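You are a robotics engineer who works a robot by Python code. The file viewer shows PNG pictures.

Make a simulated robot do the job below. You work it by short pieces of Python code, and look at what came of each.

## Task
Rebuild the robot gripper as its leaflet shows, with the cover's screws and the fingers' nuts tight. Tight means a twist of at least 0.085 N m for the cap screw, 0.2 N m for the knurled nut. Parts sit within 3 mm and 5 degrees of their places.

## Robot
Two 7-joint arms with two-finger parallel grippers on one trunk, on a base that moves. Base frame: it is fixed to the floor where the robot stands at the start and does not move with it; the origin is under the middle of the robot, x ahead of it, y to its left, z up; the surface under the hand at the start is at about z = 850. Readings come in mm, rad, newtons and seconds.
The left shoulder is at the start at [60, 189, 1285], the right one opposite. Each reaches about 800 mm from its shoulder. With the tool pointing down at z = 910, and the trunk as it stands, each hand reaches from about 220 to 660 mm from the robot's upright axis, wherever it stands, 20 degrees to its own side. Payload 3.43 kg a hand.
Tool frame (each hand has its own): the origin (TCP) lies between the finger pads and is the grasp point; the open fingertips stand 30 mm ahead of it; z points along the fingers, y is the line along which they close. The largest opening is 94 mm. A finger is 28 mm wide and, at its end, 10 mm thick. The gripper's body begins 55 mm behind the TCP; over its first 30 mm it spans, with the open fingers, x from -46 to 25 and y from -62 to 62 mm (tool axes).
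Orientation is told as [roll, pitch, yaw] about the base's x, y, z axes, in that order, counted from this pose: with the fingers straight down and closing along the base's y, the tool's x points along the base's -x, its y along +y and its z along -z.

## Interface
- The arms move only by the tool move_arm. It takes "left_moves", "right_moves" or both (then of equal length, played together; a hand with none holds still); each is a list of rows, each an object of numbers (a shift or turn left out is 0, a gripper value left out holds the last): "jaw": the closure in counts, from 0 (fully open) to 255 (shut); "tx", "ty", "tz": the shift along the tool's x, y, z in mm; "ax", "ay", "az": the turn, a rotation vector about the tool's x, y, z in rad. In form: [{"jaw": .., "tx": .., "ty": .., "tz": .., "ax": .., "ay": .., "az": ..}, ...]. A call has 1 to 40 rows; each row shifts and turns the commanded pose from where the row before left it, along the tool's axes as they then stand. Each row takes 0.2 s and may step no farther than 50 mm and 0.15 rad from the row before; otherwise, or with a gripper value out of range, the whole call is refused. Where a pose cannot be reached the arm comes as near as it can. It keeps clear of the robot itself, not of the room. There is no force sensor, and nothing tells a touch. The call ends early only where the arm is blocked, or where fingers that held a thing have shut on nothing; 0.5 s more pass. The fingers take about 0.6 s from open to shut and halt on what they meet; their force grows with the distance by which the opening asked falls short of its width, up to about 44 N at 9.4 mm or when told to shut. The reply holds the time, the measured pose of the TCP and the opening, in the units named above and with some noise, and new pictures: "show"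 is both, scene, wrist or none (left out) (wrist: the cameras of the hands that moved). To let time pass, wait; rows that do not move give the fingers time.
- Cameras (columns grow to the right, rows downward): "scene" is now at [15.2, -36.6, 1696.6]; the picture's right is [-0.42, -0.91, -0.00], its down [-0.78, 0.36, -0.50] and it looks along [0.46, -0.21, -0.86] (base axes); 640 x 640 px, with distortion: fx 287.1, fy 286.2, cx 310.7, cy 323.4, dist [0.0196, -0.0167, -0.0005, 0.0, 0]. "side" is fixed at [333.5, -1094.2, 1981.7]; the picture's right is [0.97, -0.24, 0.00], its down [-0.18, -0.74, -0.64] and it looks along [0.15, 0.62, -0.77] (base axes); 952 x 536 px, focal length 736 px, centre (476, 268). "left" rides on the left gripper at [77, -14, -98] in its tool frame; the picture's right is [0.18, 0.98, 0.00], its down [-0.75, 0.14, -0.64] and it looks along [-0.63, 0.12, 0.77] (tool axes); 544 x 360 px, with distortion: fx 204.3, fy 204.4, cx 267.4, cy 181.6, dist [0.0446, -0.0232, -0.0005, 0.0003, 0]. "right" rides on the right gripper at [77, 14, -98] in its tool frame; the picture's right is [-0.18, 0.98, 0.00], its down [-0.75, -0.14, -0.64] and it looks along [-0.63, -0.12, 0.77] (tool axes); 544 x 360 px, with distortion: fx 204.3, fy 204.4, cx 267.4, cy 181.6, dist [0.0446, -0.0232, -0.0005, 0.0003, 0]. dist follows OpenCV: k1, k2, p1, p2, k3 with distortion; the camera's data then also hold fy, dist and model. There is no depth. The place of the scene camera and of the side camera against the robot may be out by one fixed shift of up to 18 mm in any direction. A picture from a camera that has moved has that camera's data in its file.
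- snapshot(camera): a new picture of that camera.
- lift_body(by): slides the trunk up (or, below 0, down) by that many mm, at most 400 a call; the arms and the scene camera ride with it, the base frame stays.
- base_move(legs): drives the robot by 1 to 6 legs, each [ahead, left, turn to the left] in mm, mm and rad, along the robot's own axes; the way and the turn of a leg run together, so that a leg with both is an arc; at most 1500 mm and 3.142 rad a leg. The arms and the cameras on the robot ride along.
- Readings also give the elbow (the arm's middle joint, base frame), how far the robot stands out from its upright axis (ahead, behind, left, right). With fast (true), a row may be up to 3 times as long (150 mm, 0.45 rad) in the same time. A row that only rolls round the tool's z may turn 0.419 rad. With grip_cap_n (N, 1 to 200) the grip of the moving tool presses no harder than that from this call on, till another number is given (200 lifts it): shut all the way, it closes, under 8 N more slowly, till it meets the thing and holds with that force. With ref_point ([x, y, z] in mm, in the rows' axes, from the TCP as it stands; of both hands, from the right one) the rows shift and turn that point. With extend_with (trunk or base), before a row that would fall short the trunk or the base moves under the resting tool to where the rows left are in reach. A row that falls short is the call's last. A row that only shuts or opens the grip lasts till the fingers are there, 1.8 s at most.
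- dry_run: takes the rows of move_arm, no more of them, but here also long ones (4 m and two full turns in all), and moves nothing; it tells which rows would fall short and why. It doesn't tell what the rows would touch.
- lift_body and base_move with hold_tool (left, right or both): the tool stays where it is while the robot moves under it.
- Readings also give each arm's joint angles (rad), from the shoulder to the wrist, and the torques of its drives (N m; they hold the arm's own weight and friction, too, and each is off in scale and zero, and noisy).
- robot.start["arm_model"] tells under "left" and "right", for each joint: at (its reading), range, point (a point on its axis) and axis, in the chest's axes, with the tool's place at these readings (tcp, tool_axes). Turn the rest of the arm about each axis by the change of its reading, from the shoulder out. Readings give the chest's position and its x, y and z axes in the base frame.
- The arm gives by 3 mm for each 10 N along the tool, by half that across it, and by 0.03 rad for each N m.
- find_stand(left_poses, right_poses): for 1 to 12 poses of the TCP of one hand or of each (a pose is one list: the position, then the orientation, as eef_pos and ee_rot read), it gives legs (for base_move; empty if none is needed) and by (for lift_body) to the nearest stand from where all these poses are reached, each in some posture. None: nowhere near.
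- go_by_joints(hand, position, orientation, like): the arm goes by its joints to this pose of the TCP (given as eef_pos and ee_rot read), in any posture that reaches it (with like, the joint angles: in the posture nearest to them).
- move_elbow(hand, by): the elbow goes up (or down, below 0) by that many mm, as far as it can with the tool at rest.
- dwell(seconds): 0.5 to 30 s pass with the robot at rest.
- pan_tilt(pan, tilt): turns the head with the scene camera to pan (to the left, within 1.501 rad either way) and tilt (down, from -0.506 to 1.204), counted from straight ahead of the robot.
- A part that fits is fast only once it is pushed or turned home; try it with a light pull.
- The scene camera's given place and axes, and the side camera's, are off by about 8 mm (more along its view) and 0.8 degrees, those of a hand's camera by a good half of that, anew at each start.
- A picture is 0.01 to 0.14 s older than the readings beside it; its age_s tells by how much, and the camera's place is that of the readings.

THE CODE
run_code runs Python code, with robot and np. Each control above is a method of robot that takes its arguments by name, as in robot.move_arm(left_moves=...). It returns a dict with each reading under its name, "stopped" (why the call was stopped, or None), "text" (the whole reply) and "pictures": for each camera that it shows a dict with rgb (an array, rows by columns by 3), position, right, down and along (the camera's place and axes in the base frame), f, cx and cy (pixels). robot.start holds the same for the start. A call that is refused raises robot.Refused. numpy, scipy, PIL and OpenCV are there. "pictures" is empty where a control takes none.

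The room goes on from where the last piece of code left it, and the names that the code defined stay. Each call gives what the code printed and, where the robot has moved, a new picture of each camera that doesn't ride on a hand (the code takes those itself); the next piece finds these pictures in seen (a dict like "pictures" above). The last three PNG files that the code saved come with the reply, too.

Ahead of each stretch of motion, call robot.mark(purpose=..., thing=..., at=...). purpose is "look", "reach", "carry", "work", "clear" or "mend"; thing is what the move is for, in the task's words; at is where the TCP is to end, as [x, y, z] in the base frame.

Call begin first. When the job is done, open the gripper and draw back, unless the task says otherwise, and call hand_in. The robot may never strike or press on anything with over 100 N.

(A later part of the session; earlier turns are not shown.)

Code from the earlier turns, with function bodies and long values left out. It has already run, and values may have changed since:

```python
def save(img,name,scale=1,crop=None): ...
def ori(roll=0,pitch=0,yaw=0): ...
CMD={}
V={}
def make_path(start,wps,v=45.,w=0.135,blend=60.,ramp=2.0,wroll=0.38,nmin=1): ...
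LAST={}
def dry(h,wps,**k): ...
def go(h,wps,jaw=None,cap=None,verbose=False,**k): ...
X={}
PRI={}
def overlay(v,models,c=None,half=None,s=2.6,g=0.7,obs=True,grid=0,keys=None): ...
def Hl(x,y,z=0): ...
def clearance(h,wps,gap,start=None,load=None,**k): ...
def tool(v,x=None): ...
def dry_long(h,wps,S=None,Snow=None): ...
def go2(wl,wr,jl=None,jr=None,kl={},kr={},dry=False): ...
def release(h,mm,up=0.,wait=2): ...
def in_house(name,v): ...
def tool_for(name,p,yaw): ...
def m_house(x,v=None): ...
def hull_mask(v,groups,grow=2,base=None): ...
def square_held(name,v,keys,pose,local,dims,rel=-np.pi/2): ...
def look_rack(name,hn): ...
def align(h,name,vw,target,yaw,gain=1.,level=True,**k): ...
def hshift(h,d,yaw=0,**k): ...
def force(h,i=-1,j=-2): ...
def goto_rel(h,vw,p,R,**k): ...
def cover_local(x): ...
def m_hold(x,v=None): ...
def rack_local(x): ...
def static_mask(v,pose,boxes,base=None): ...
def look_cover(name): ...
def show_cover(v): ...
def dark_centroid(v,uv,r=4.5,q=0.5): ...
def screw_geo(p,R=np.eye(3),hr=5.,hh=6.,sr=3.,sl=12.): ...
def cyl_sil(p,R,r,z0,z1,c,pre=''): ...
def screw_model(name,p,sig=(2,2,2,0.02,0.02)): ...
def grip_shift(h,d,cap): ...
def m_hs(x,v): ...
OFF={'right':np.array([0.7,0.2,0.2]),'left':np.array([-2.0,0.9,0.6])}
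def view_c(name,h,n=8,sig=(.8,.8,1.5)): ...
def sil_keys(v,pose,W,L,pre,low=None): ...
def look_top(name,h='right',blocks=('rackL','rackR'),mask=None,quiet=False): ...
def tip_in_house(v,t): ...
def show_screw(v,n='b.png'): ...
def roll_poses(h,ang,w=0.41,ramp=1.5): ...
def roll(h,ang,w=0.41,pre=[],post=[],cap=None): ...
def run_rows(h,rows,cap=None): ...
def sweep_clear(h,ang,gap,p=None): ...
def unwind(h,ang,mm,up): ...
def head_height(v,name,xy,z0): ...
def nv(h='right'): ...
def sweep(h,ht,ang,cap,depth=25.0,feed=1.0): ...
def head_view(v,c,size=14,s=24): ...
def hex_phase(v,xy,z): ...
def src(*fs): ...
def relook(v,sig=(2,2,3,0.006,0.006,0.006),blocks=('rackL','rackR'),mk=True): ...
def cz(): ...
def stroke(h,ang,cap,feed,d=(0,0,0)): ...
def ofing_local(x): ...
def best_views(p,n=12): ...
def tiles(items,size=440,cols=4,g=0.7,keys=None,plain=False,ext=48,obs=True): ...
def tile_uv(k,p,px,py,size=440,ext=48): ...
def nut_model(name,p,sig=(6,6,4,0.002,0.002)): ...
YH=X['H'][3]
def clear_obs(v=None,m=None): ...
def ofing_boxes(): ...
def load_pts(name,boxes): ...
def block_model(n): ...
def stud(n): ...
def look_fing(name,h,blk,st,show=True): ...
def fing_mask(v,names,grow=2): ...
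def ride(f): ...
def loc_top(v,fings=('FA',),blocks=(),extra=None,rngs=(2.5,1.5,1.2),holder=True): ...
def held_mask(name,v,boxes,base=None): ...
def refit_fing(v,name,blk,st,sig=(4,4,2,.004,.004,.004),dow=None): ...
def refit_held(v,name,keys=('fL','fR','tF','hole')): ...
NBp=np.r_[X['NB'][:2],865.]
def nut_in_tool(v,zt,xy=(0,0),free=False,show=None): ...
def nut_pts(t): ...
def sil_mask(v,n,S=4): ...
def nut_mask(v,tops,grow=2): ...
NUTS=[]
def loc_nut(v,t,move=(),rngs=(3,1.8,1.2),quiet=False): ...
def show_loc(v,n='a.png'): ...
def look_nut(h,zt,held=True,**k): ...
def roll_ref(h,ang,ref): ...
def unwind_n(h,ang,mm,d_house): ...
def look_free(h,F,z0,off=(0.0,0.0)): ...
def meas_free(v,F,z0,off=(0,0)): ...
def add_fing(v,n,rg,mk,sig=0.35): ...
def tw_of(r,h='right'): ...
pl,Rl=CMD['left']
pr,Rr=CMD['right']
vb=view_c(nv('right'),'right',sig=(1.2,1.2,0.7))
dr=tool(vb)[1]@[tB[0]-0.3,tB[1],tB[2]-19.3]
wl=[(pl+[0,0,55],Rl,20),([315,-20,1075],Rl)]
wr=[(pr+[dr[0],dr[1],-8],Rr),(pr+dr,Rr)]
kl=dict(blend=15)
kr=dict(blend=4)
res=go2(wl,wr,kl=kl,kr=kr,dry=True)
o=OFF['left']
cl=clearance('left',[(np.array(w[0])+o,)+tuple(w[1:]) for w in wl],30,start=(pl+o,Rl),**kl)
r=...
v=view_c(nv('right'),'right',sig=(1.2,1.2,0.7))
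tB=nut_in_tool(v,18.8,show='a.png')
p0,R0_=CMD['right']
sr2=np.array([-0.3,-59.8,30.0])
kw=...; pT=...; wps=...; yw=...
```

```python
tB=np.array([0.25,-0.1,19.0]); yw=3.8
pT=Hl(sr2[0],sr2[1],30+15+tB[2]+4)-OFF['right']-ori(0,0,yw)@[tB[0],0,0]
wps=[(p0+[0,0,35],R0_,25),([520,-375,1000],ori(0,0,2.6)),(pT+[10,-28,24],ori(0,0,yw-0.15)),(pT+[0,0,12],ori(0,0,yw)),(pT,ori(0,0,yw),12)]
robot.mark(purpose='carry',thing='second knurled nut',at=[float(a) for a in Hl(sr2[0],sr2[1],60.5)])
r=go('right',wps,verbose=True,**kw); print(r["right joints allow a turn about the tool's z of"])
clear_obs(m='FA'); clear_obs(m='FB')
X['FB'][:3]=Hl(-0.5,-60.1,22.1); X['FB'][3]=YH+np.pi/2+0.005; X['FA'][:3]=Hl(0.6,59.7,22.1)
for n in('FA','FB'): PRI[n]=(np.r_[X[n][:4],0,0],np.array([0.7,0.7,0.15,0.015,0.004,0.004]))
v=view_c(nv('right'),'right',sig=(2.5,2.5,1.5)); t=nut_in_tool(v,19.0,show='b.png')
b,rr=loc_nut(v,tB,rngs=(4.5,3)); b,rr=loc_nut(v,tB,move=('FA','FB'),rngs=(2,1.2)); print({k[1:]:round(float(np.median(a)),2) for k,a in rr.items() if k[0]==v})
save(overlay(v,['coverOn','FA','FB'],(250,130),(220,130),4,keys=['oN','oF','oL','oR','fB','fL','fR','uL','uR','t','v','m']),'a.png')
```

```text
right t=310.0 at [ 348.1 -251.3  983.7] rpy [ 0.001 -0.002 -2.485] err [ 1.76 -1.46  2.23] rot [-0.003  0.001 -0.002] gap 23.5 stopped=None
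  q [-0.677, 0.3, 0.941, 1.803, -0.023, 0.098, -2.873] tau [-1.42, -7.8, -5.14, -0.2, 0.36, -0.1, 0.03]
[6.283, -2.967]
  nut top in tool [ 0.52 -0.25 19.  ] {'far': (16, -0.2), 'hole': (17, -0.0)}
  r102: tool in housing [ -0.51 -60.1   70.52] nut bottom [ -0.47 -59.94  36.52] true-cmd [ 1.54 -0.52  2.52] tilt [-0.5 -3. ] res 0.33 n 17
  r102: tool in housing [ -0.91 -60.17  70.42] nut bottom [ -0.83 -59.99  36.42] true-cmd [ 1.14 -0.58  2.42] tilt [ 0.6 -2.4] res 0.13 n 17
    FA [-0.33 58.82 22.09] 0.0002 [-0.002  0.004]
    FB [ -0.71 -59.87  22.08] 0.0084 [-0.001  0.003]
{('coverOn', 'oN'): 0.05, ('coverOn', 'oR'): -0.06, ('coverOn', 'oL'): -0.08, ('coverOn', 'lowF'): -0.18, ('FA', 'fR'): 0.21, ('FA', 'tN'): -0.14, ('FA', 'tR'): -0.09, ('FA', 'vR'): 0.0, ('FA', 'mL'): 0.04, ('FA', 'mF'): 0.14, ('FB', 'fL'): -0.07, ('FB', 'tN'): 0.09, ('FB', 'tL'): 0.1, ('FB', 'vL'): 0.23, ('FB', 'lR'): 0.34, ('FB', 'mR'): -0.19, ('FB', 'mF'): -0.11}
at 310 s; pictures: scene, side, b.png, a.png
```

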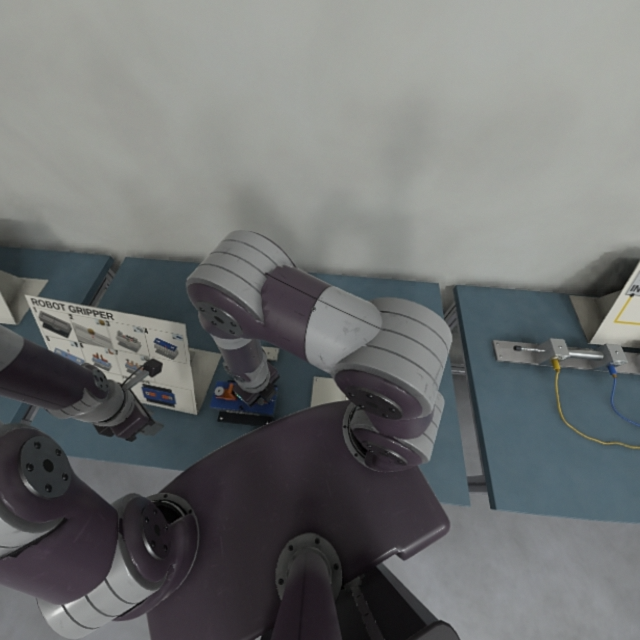

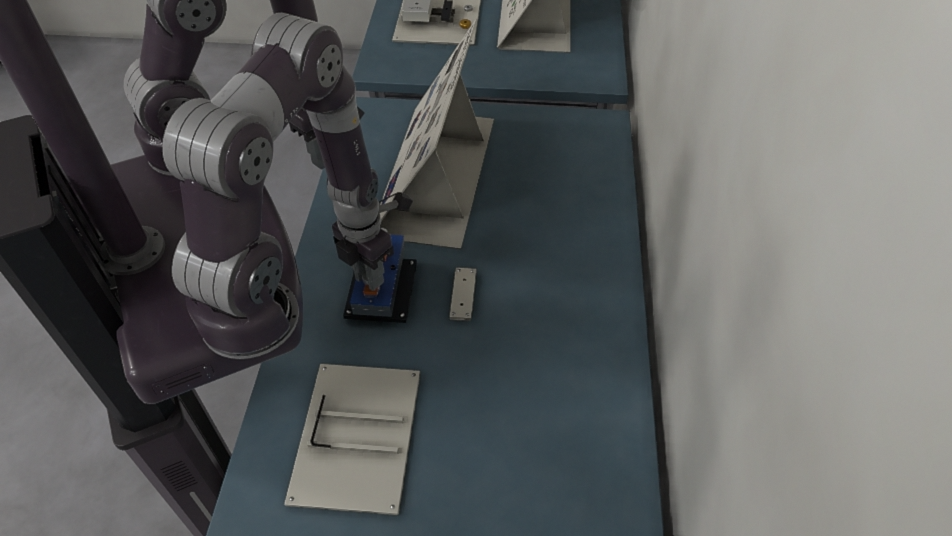

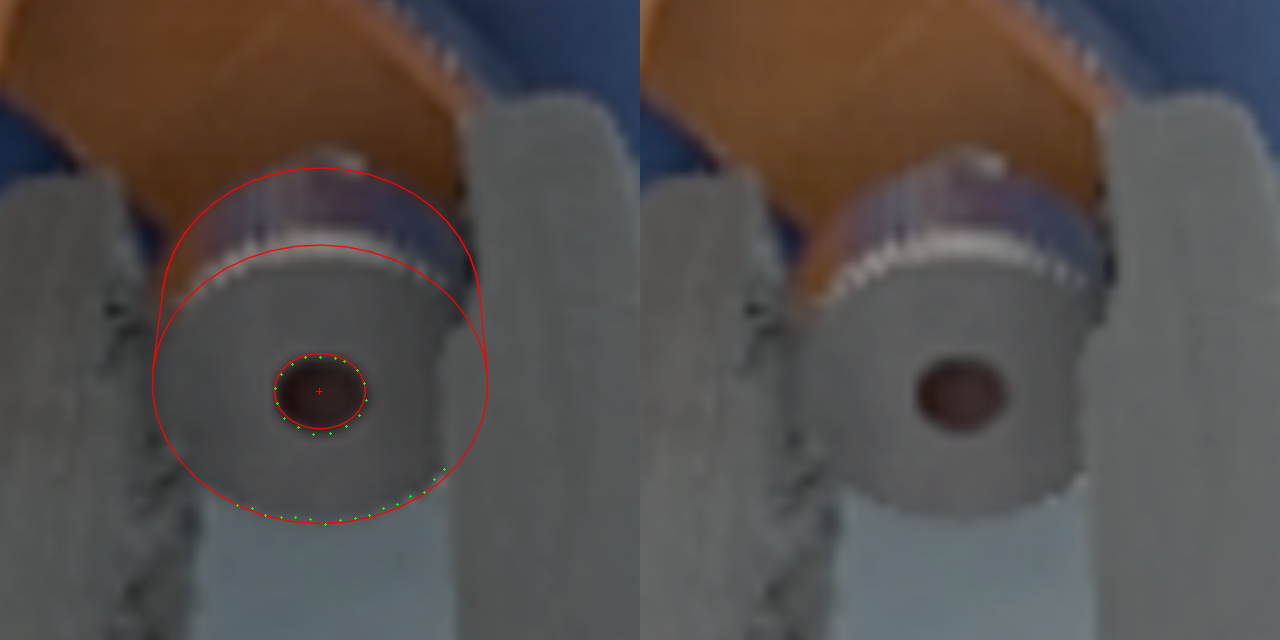

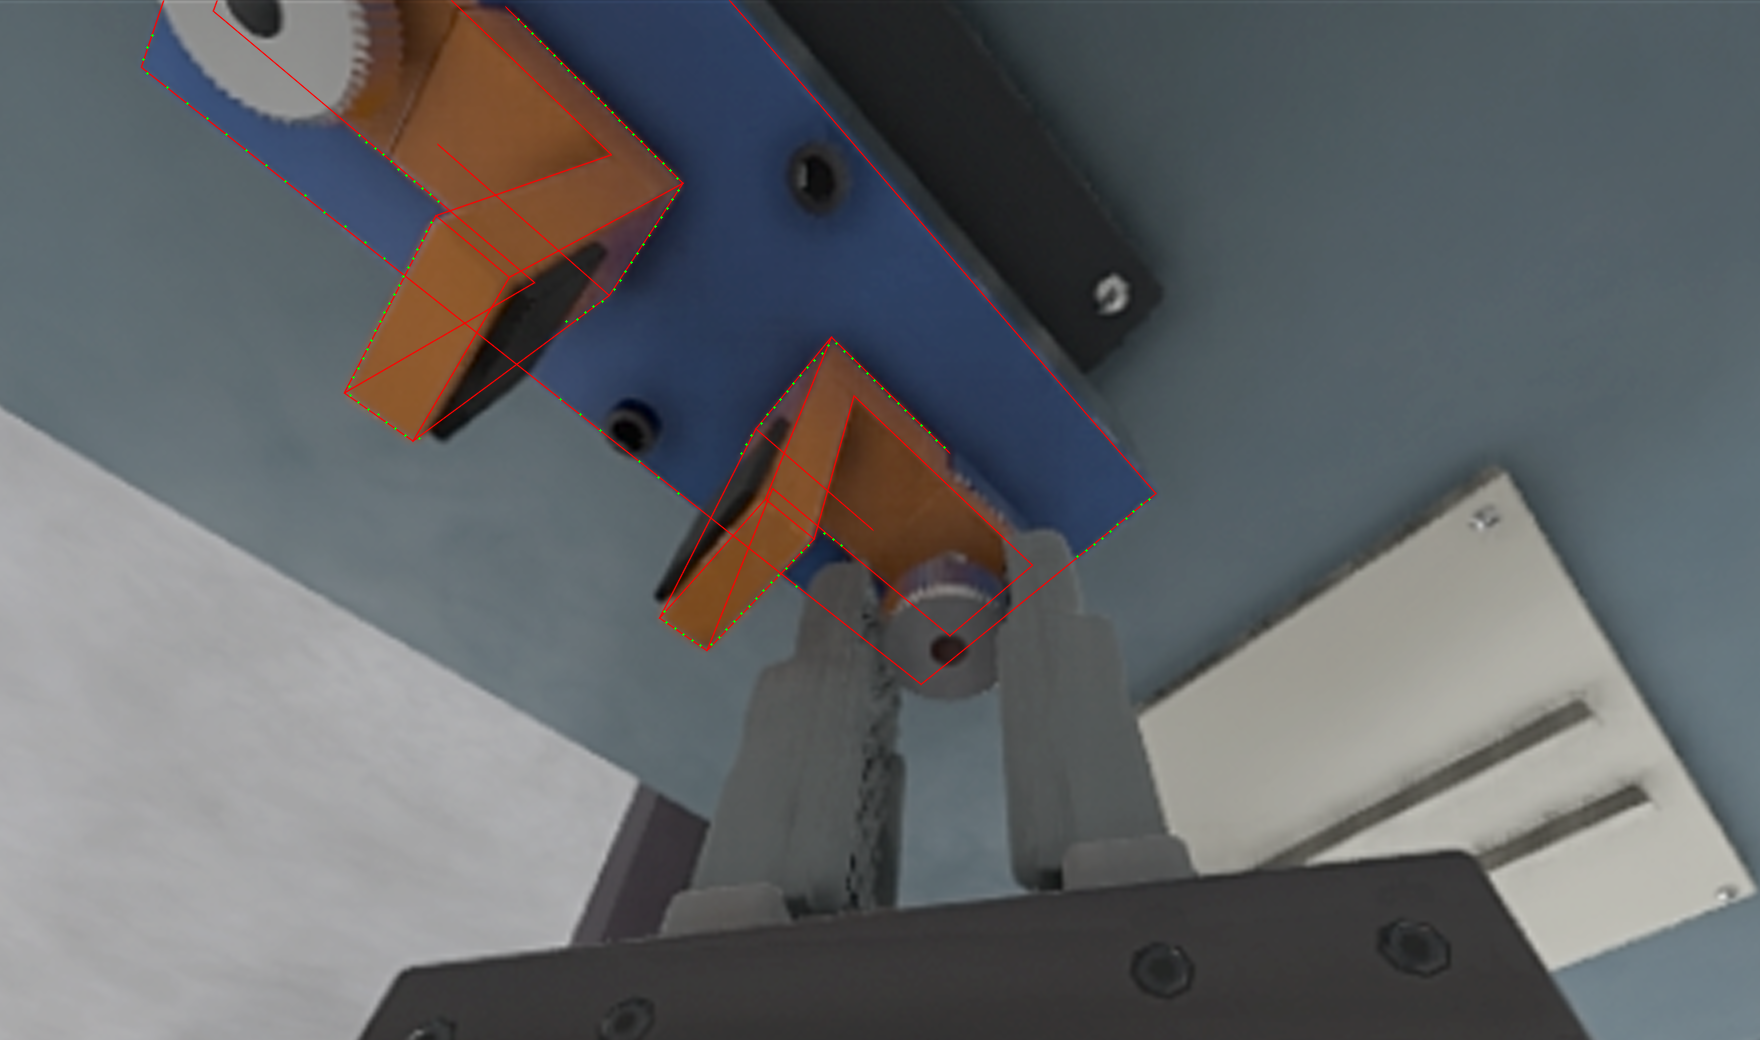

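```python
OFF['right']=tool(v)[0]-CMD['right'][0]
def look_nutB(t=None):
    v=view_c(nv('right'),'right',sig=(1.5,1.5,1.5)); nut_in_tool(v,tB[2],show='b.png'); b,rr=loc_nut(v,tB); return v,b
r=hshift('right',[0.55,0.4,-5.4],v=3,verbose=True)
v,b=look_nutB(); f=force('right')
```

```text
right t=311.3 at [ 348.7 -251.9  978.1] rpy [ 0.001 -0.002 -2.486] err [ 1.76 -2.25  2.09] rot [-0.002  0.001 -0.003] gap 23.5 stopped=None
  q [-0.675, 0.321, 0.948, 1.787, -0.03, 0.086, -2.866] tau [-1.71, -7.53, -5.18, -0.26, 0.16, -0.06, 0.13]
  nut top in tool [ 0.44 -0.29 19.  ] {'far': (15, -0.27), 'hole': (17, 0.0)}
  r103: tool in housing [ -0.35 -59.82  63.92] nut bottom [ -0.28 -59.6   29.92] true-cmd [ 1.16 -0.64  1.32] tilt [ 0.3 -1.2] res 0.10 n 16
  force on hand (housing axes) [ 0.5 -0.6  0.6] Tz 0.058
at 311 s; pictures: scene, side, b.png
```

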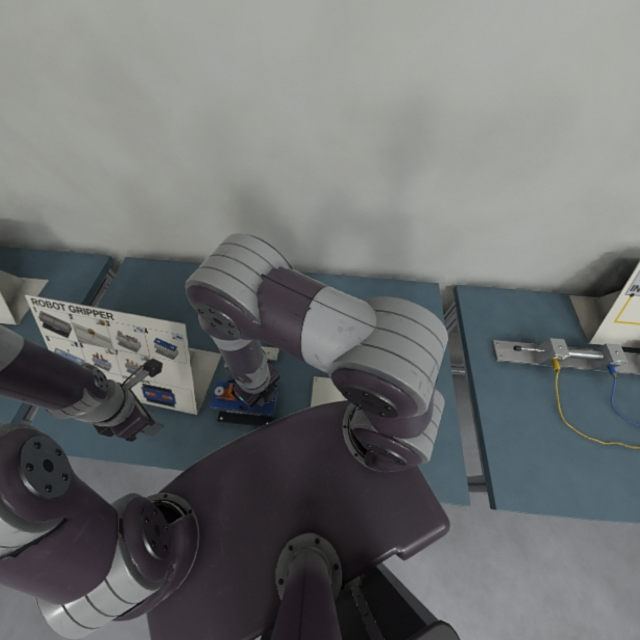

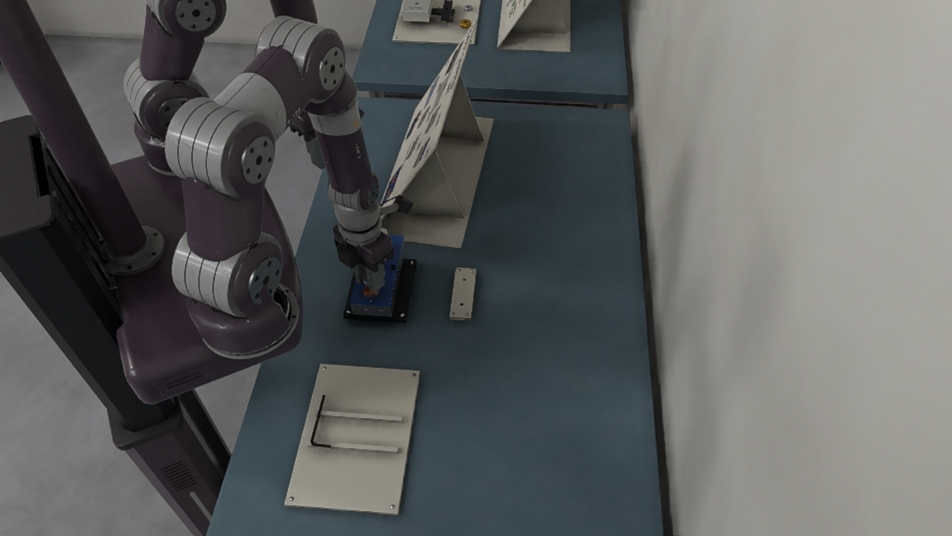

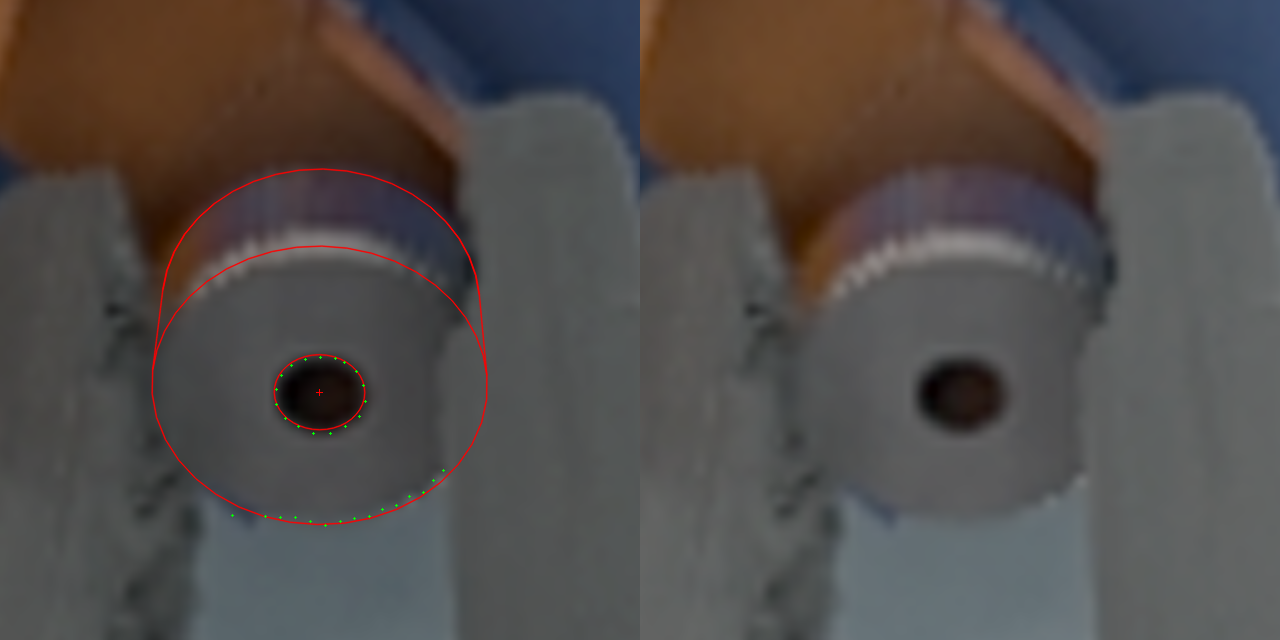

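```python
OFF['right']=tool(v)[0]-CMD['right'][0]
r=hshift('right',[0.05,0.0,-5.6],v=2.5,verbose=True)
v,b=look_nutB(); f=force('right',-1,-3); print(r["right joints allow a turn about the tool's z of"])
pt=tool(v)[0]; print(clearance('right',[(pt,ori(0,0,3.8-a)) for a in(1.5,3,4.5,6.2)],24,start=(pt,ori(0,0,3.8)),blend=0))
for a in (5.85,8.4): print(a,robot.dry_run(right_moves=[{'az':float(x)} for x in roll_poses('right',a)])['text'])
```

```text
right t=312.3 at [ 348.1 -252.8  974.7] rpy [ 0.002 -0.003 -2.486] err [ 1.1  -3.19  4.29] rot [-0.004  0.001 -0.003] gap 23.1 stopped=None
  q [-0.675, 0.333, 0.951, 1.78, -0.028, 0.079, -2.868] tau [-1.46, -6.98, -4.94, -0.35, 0.33, -0.1, 0.01]
  nut top in tool [ 0.42 -0.23 19.  ] {'far': (16, -0.26), 'hole': (17, 0.04)}
  r104: tool in housing [ -0.59 -60.29  61.08] nut bottom [ -0.53 -60.1   27.08] true-cmd [ 0.86 -1.11  4.08] tilt [ 0.1 -2. ] res 0.20 n 15
  force on hand (housing axes) [-0.3 -0.9  2.8] Tz -0.021
[6.283, -2.967]
{'housing': 31.1, 'tray': 127.8, 'leaflet': 86.1, 'table': 94.5, 'leafback': 160.9, 'wall': 393.6, 'cover': 25.4, 'studL': 91.5, 'blockL': 84.3, 'studR': 7.1, 'blockR': 16.9, 'fingAu': 43.0, 'fingAf': 51.5, 'fingBu': 5.8, 'fingBf': 9.2}
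5.85 every row is in reach
8.4 every row is in reach
at 312 s; pictures: scene, side, b.png
```

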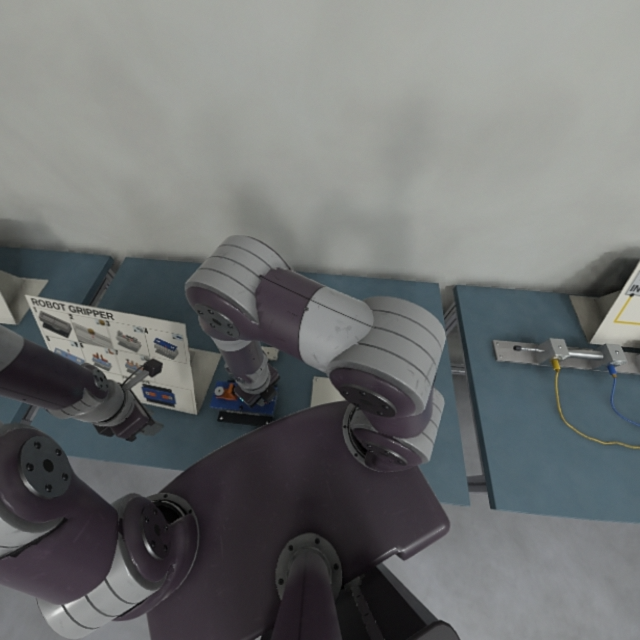

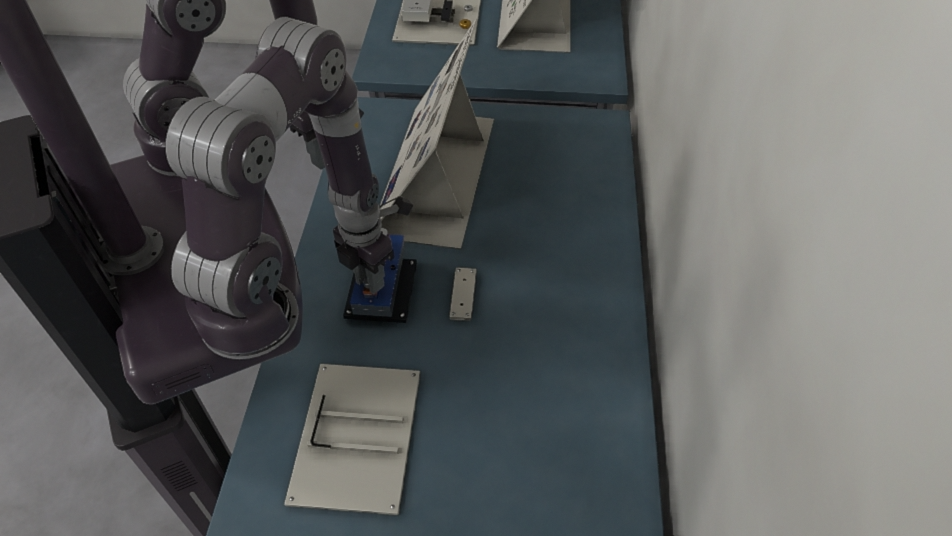

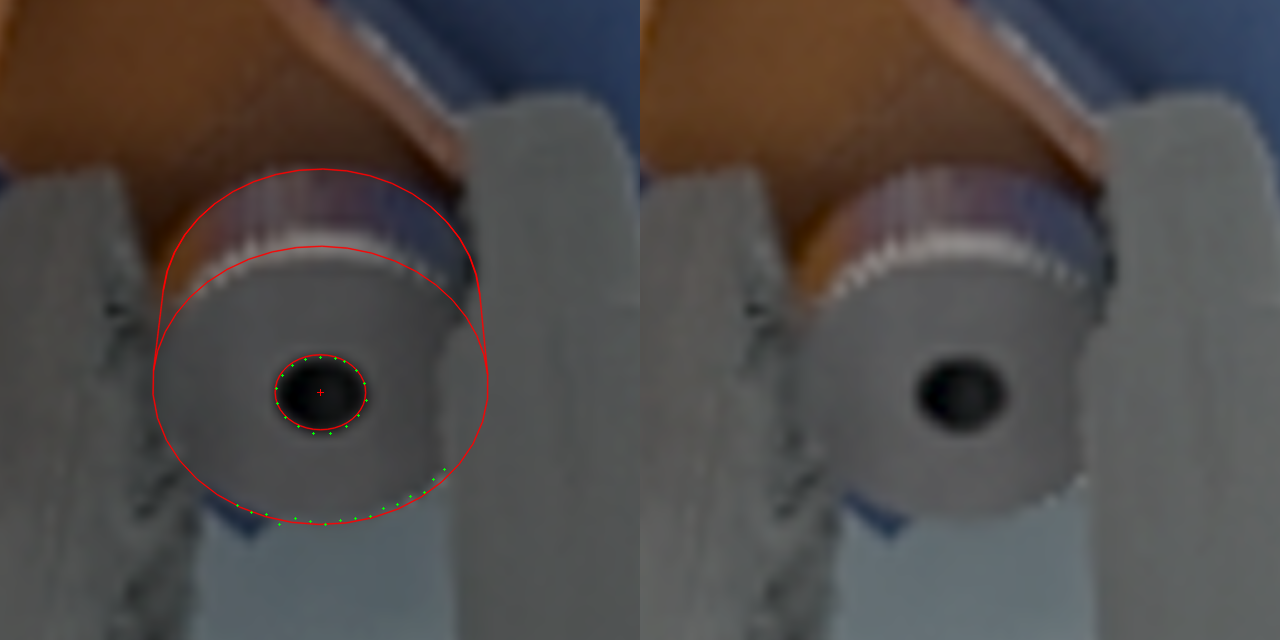

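```python
robot.mark(purpose='work',thing='second knurled nut',at=[float(a) for a in Hl(sr2[0],sr2[1],57.5)])
r=roll('right',8.4); print('twist',tw_of(r))
v,b=look_nutB(); save(overlay(v,['coverOn','FA','FB'],(272,130),(240,130),3.6,keys=['oN','oF','oL','oR','fB','fL','fR','uL','uR','t','v','m']),'a.png')
```

```text
right t=317.4 at [ 348.7 -249.9  972.4] rpy [ 0.    -0.003  1.678] err [ 1.65 -0.26  1.98] rot [ 0.003  0.    -0.005] gap 23.1 stopped=None
  q [-0.674, 0.48, 0.728, 1.934, 2.475, 0.002, 3.03] tau [-1.76, -6.79, -4.23, 0.85, 0.31, -0.31, 0.07] [0.349, -6.283]
twist -0.015
  nut top in tool [ 0.32 -0.24 19.  ] {'far': (17, -0.09), 'hole': (17, -0.0)}
  r105: tool in housing [ -1.28 -59.09  60.78] nut bottom [ -1.12 -59.19  26.78] true-cmd [0.17 0.09 3.78] tilt [-0.8  2.5] res 0.15 n 6
at 317 s; pictures: scene, side, b.png, a.png
```

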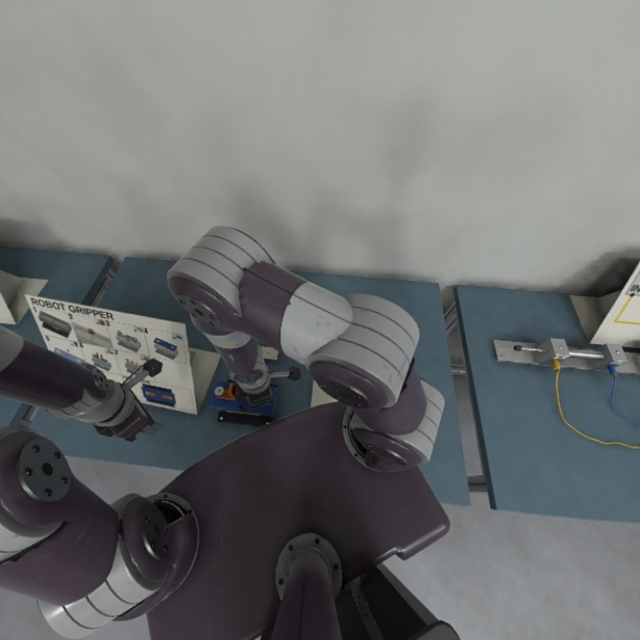

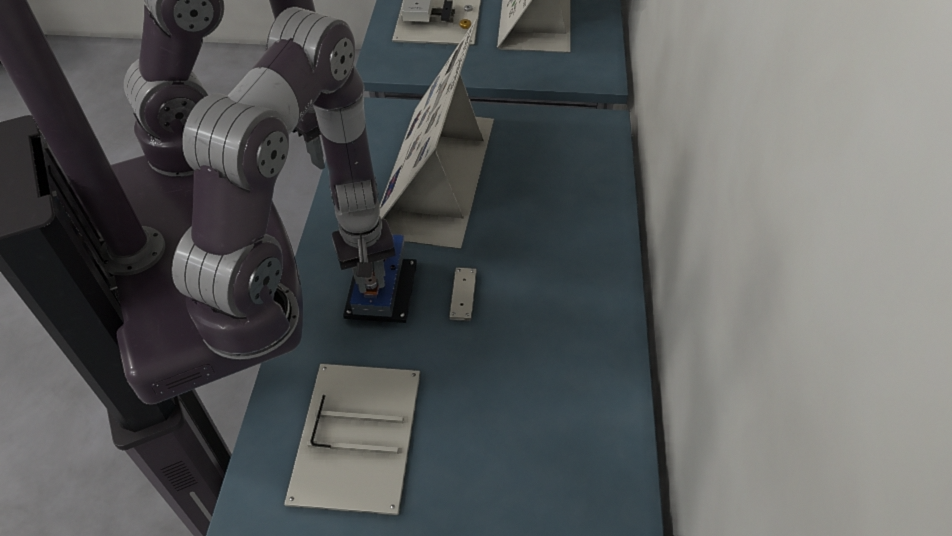

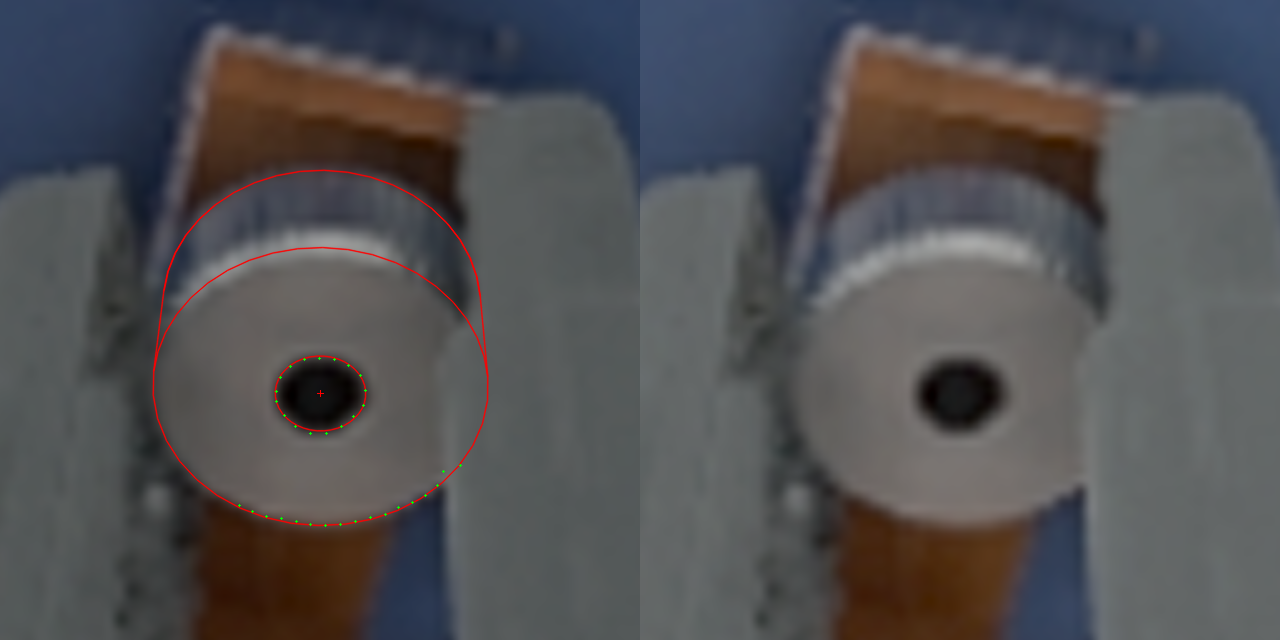

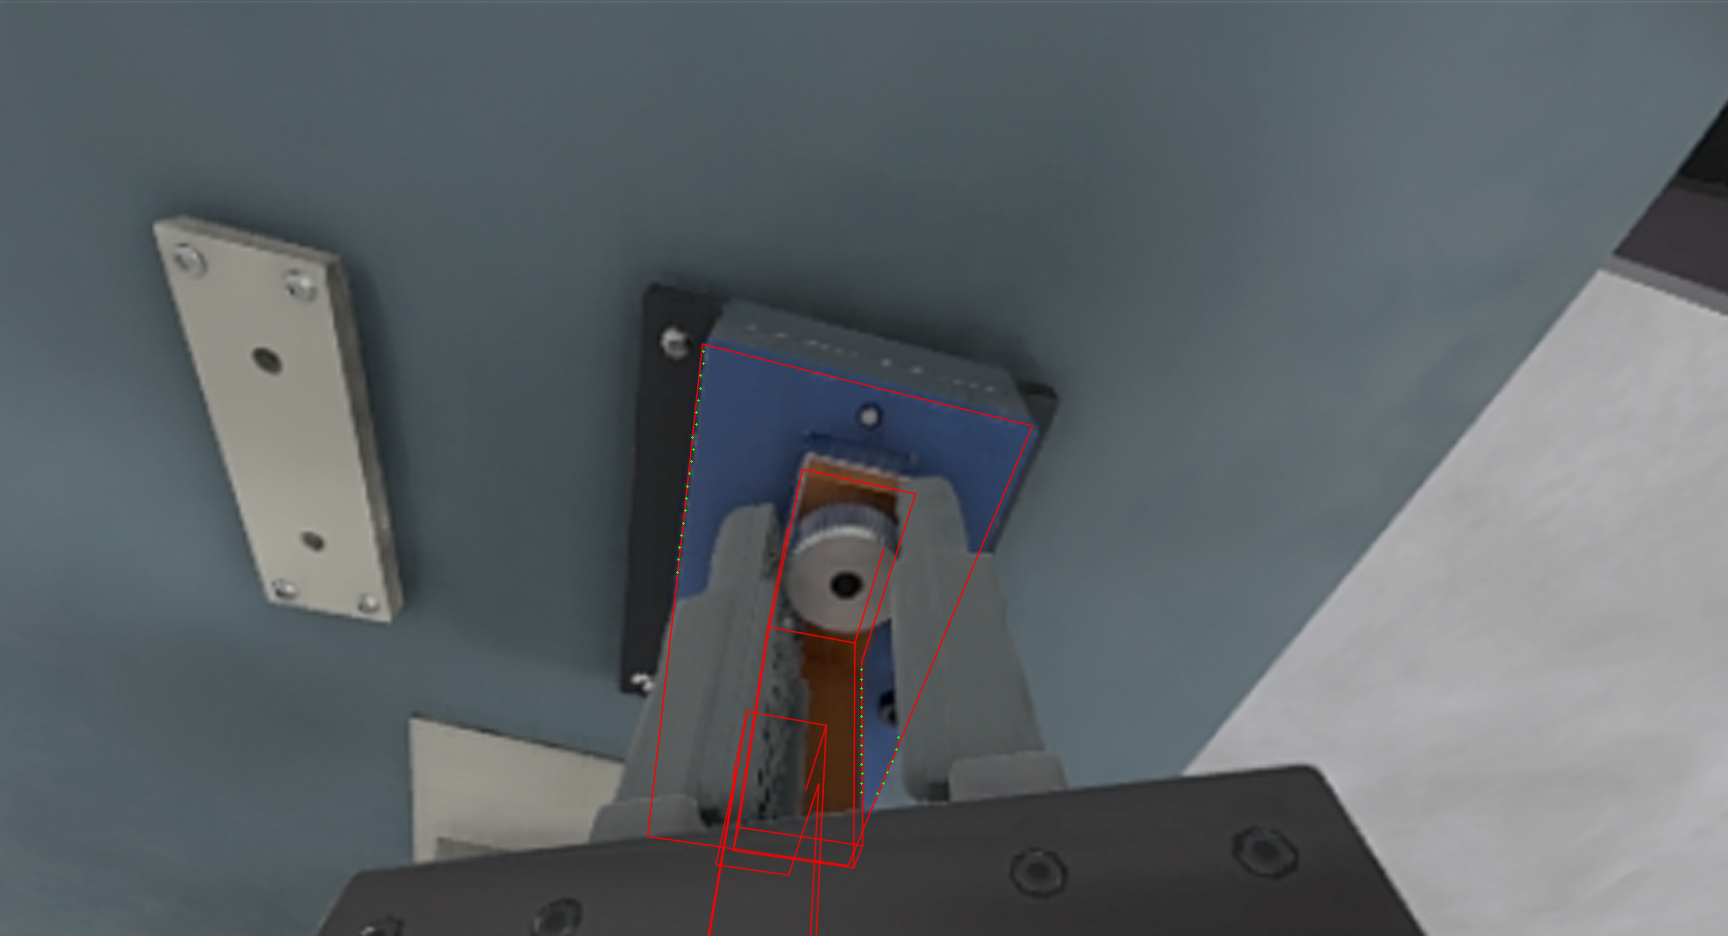

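```python
def show_loc(v,n='a.png'): save(overlay(v,['coverOn','FA','FB'],(250,130),(220,130),3.6,keys=['oN','oF','oL','oR','fB','fL','fR','uL','uR','t','v','m']),n)
meas_free('r104','FB',42.0,off=np.array([0.3,0.2]))
r=unwind_n('right',8.4,29.5,[0.1,0.0,1.0])
v,q,t=look_free('right','FB',40.6,off=np.array([0.3,0.2]))
```

```text
r104: tool in housing [ -0.77 -59.97  60.95] nut bottom [ -0.88 -59.63  26.84] true-cmd [ 0.68 -0.79  3.95] tilt [ 0.5 -3.3] res 0.11 n 15
    FA [-0.58 59.03 22.1 ] 0.0092 [-0.002  0.002]
    FB [ -1.3  -59.48  22.07] -0.0054 [-0.002  0.002]
  nut top in tool [-1.08 -0.55 21.11] {'far': (15, -0.15), 'hole': (17, 0.06)}
  nut top in tool [ 0.47 -0.25 18.94] {'far': (16, -0.27), 'hole': (17, -0.0)}
  nut top in housing [ -0.74 -59.55  41.93] in tool [ 0.42 -0.26 19.02] by size [ -1.83 -60.63  39.83]
right t=322.6 at [ 348.8 -250.4  973.9] rpy [ 0.002 -0.006 -2.475] err [ 1.69 -0.75  2.49] rot [-0.005  0.003  0.008] gap 29.2 stopped=None
  q [-0.674, 0.504, 0.688, 1.955, -1.63, 0.002, -1.279] tau [-1.95, -8.41, -5.18, -0.19, 0.28, -0.07, 0.05] [6.283, -2.967]
  r106: tool in housing [  0.84 -58.79  60.41] nut bottom [ -0.74 -58.66  25.75] true-cmd [2.2  0.39 2.41] tilt [-0.8 -5.9] res 0.12 n 16
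    FA [-0.61 59.03 22.1 ] 0.0113 [-0.002  0.002]
    FB [ -0.26 -59.64  22.07] 0.0133 [-0.003  0.002]
  nut top in tool [-2.64 -0.33 21.06] {'far': (24, -0.11), 'hole': (17, -0.02)}
  nut top in tool [-1.73 -0.14 19.82] {'far': (24, -0.21), 'hole': (17, 0.0)}
  nut top in housing [  0.3  -59.7   41.72] in tool [-0.96  0.01 18.69] by size [ -0.92 -60.92  39.37]
at 323 s; pictures: scene, side, a.png, b.png
```

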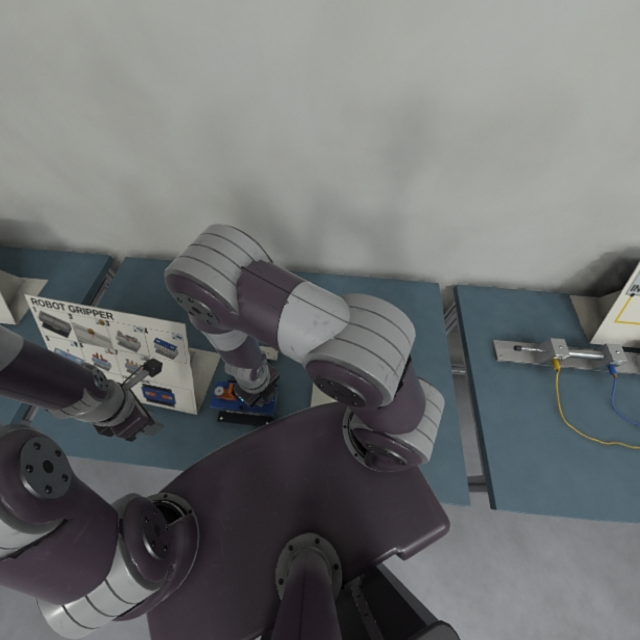

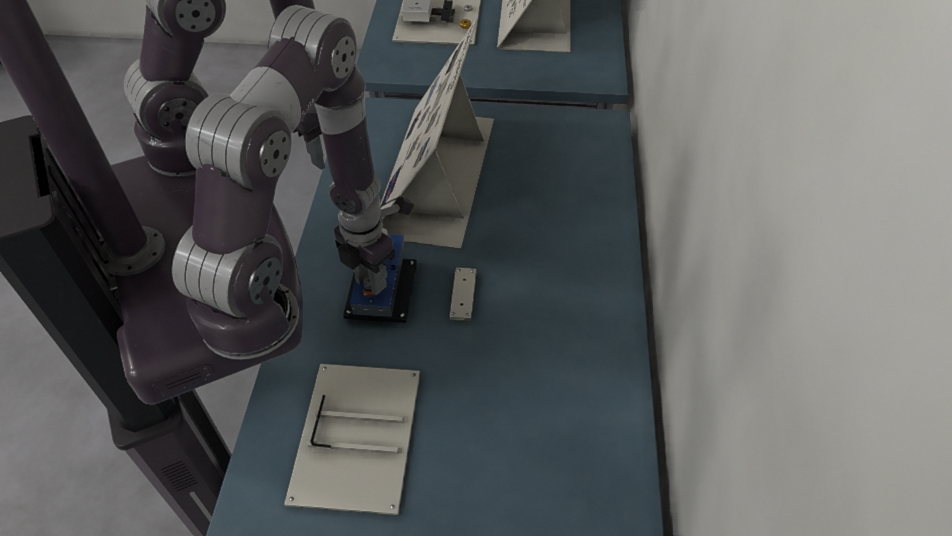

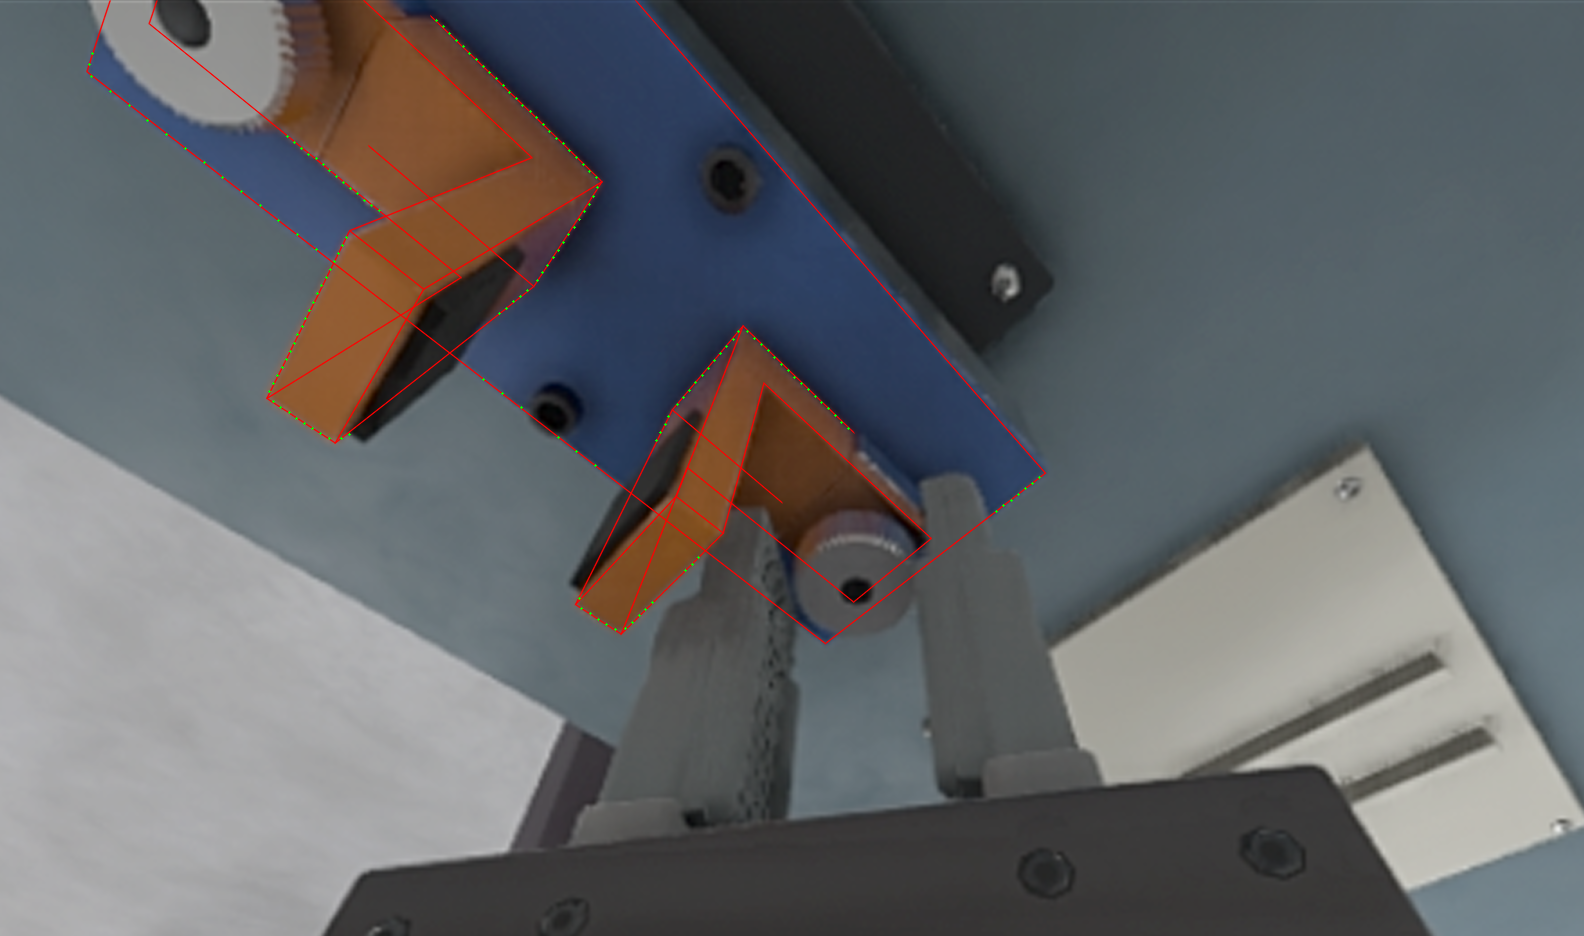

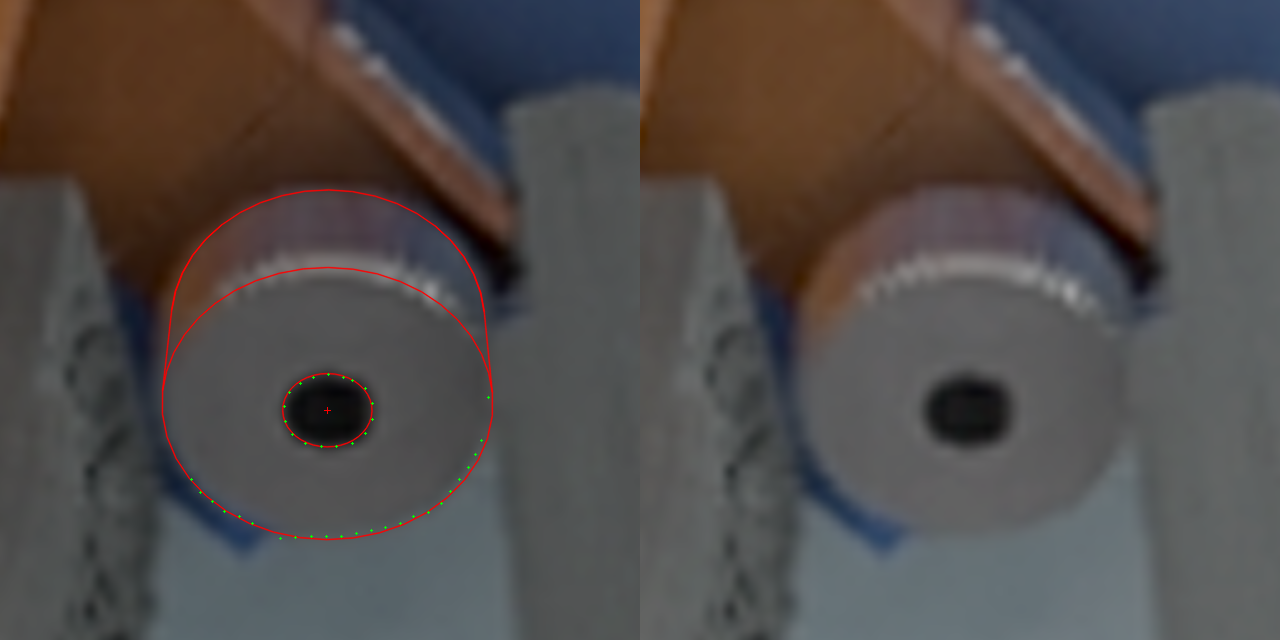

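```python
r=stroke('right',8.4,30,2.2,d=(-0.6,0.0,-0.5)); print('twist',tw_of(r))
if not r['stopped'] and abs(tw_of(r))<0.12:
    r=unwind_n('right',8.4,29.5,[0,0,0.7])
    v,q,t=look_free('right','FB',40.0,off=np.array([0.3,0.2]))
```

```text
right t=328.1 at [ 347.7 -251.4  972.1] rpy [-0.002  0.002  1.677] err [ 1.11 -1.37  2.37] rot [-0.001 -0.002 -0.006] gap 23.4 stopped=None
  q [-0.675, 0.464, 0.759, 1.911, 2.627, -0.007, 2.882] tau [-1.84, -7.62, -4.01, 0.14, 0.14, -0.06, 0.07] [0.349, -6.283]
twist -0.057
right t=334.2 at [ 348.7 -252.9  973.1] rpy [ 0.001 -0.008 -2.488] err [ 2.07 -2.85  2.67] rot [-0.006  0.006 -0.005] gap 29.6 stopped=None
  q [-0.668, 0.497, 0.707, 1.943, -1.513, 0.0, -1.388] tau [-1.5, -8.17, -5.03, -0.15, 0.26, -0.07, 0.08] [6.283, -2.967]
  r107: tool in housing [  0.15 -60.87  59.18] nut bottom [ -0.21 -59.78  25.72] true-cmd [ 1.84 -1.19  2.18] tilt [-3.1 -6.5] res 0.11 n 16
    FA [-0.62 58.94 22.08] 0.0084 [-0.001  0.002]
    FB [ -0.63 -59.09  22.07] 0.0028 [-0.003  0.002]
  nut top in tool [-0.07 -2.16 21.52] {'far': (22, -0.05), 'hole': (17, -0.0)}
  nut top in tool [ 1.6  -1.83 19.16] {'far': (22, -0.27), 'hole': (17, -0.12)}
  nut top in housing [ -0.53 -58.67  39.95] in tool [ 1.57 -1.84 19.22] by size [ -1.73 -59.85  37.66]
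at 334 s; pictures: scene, side, a.png, b.png
```

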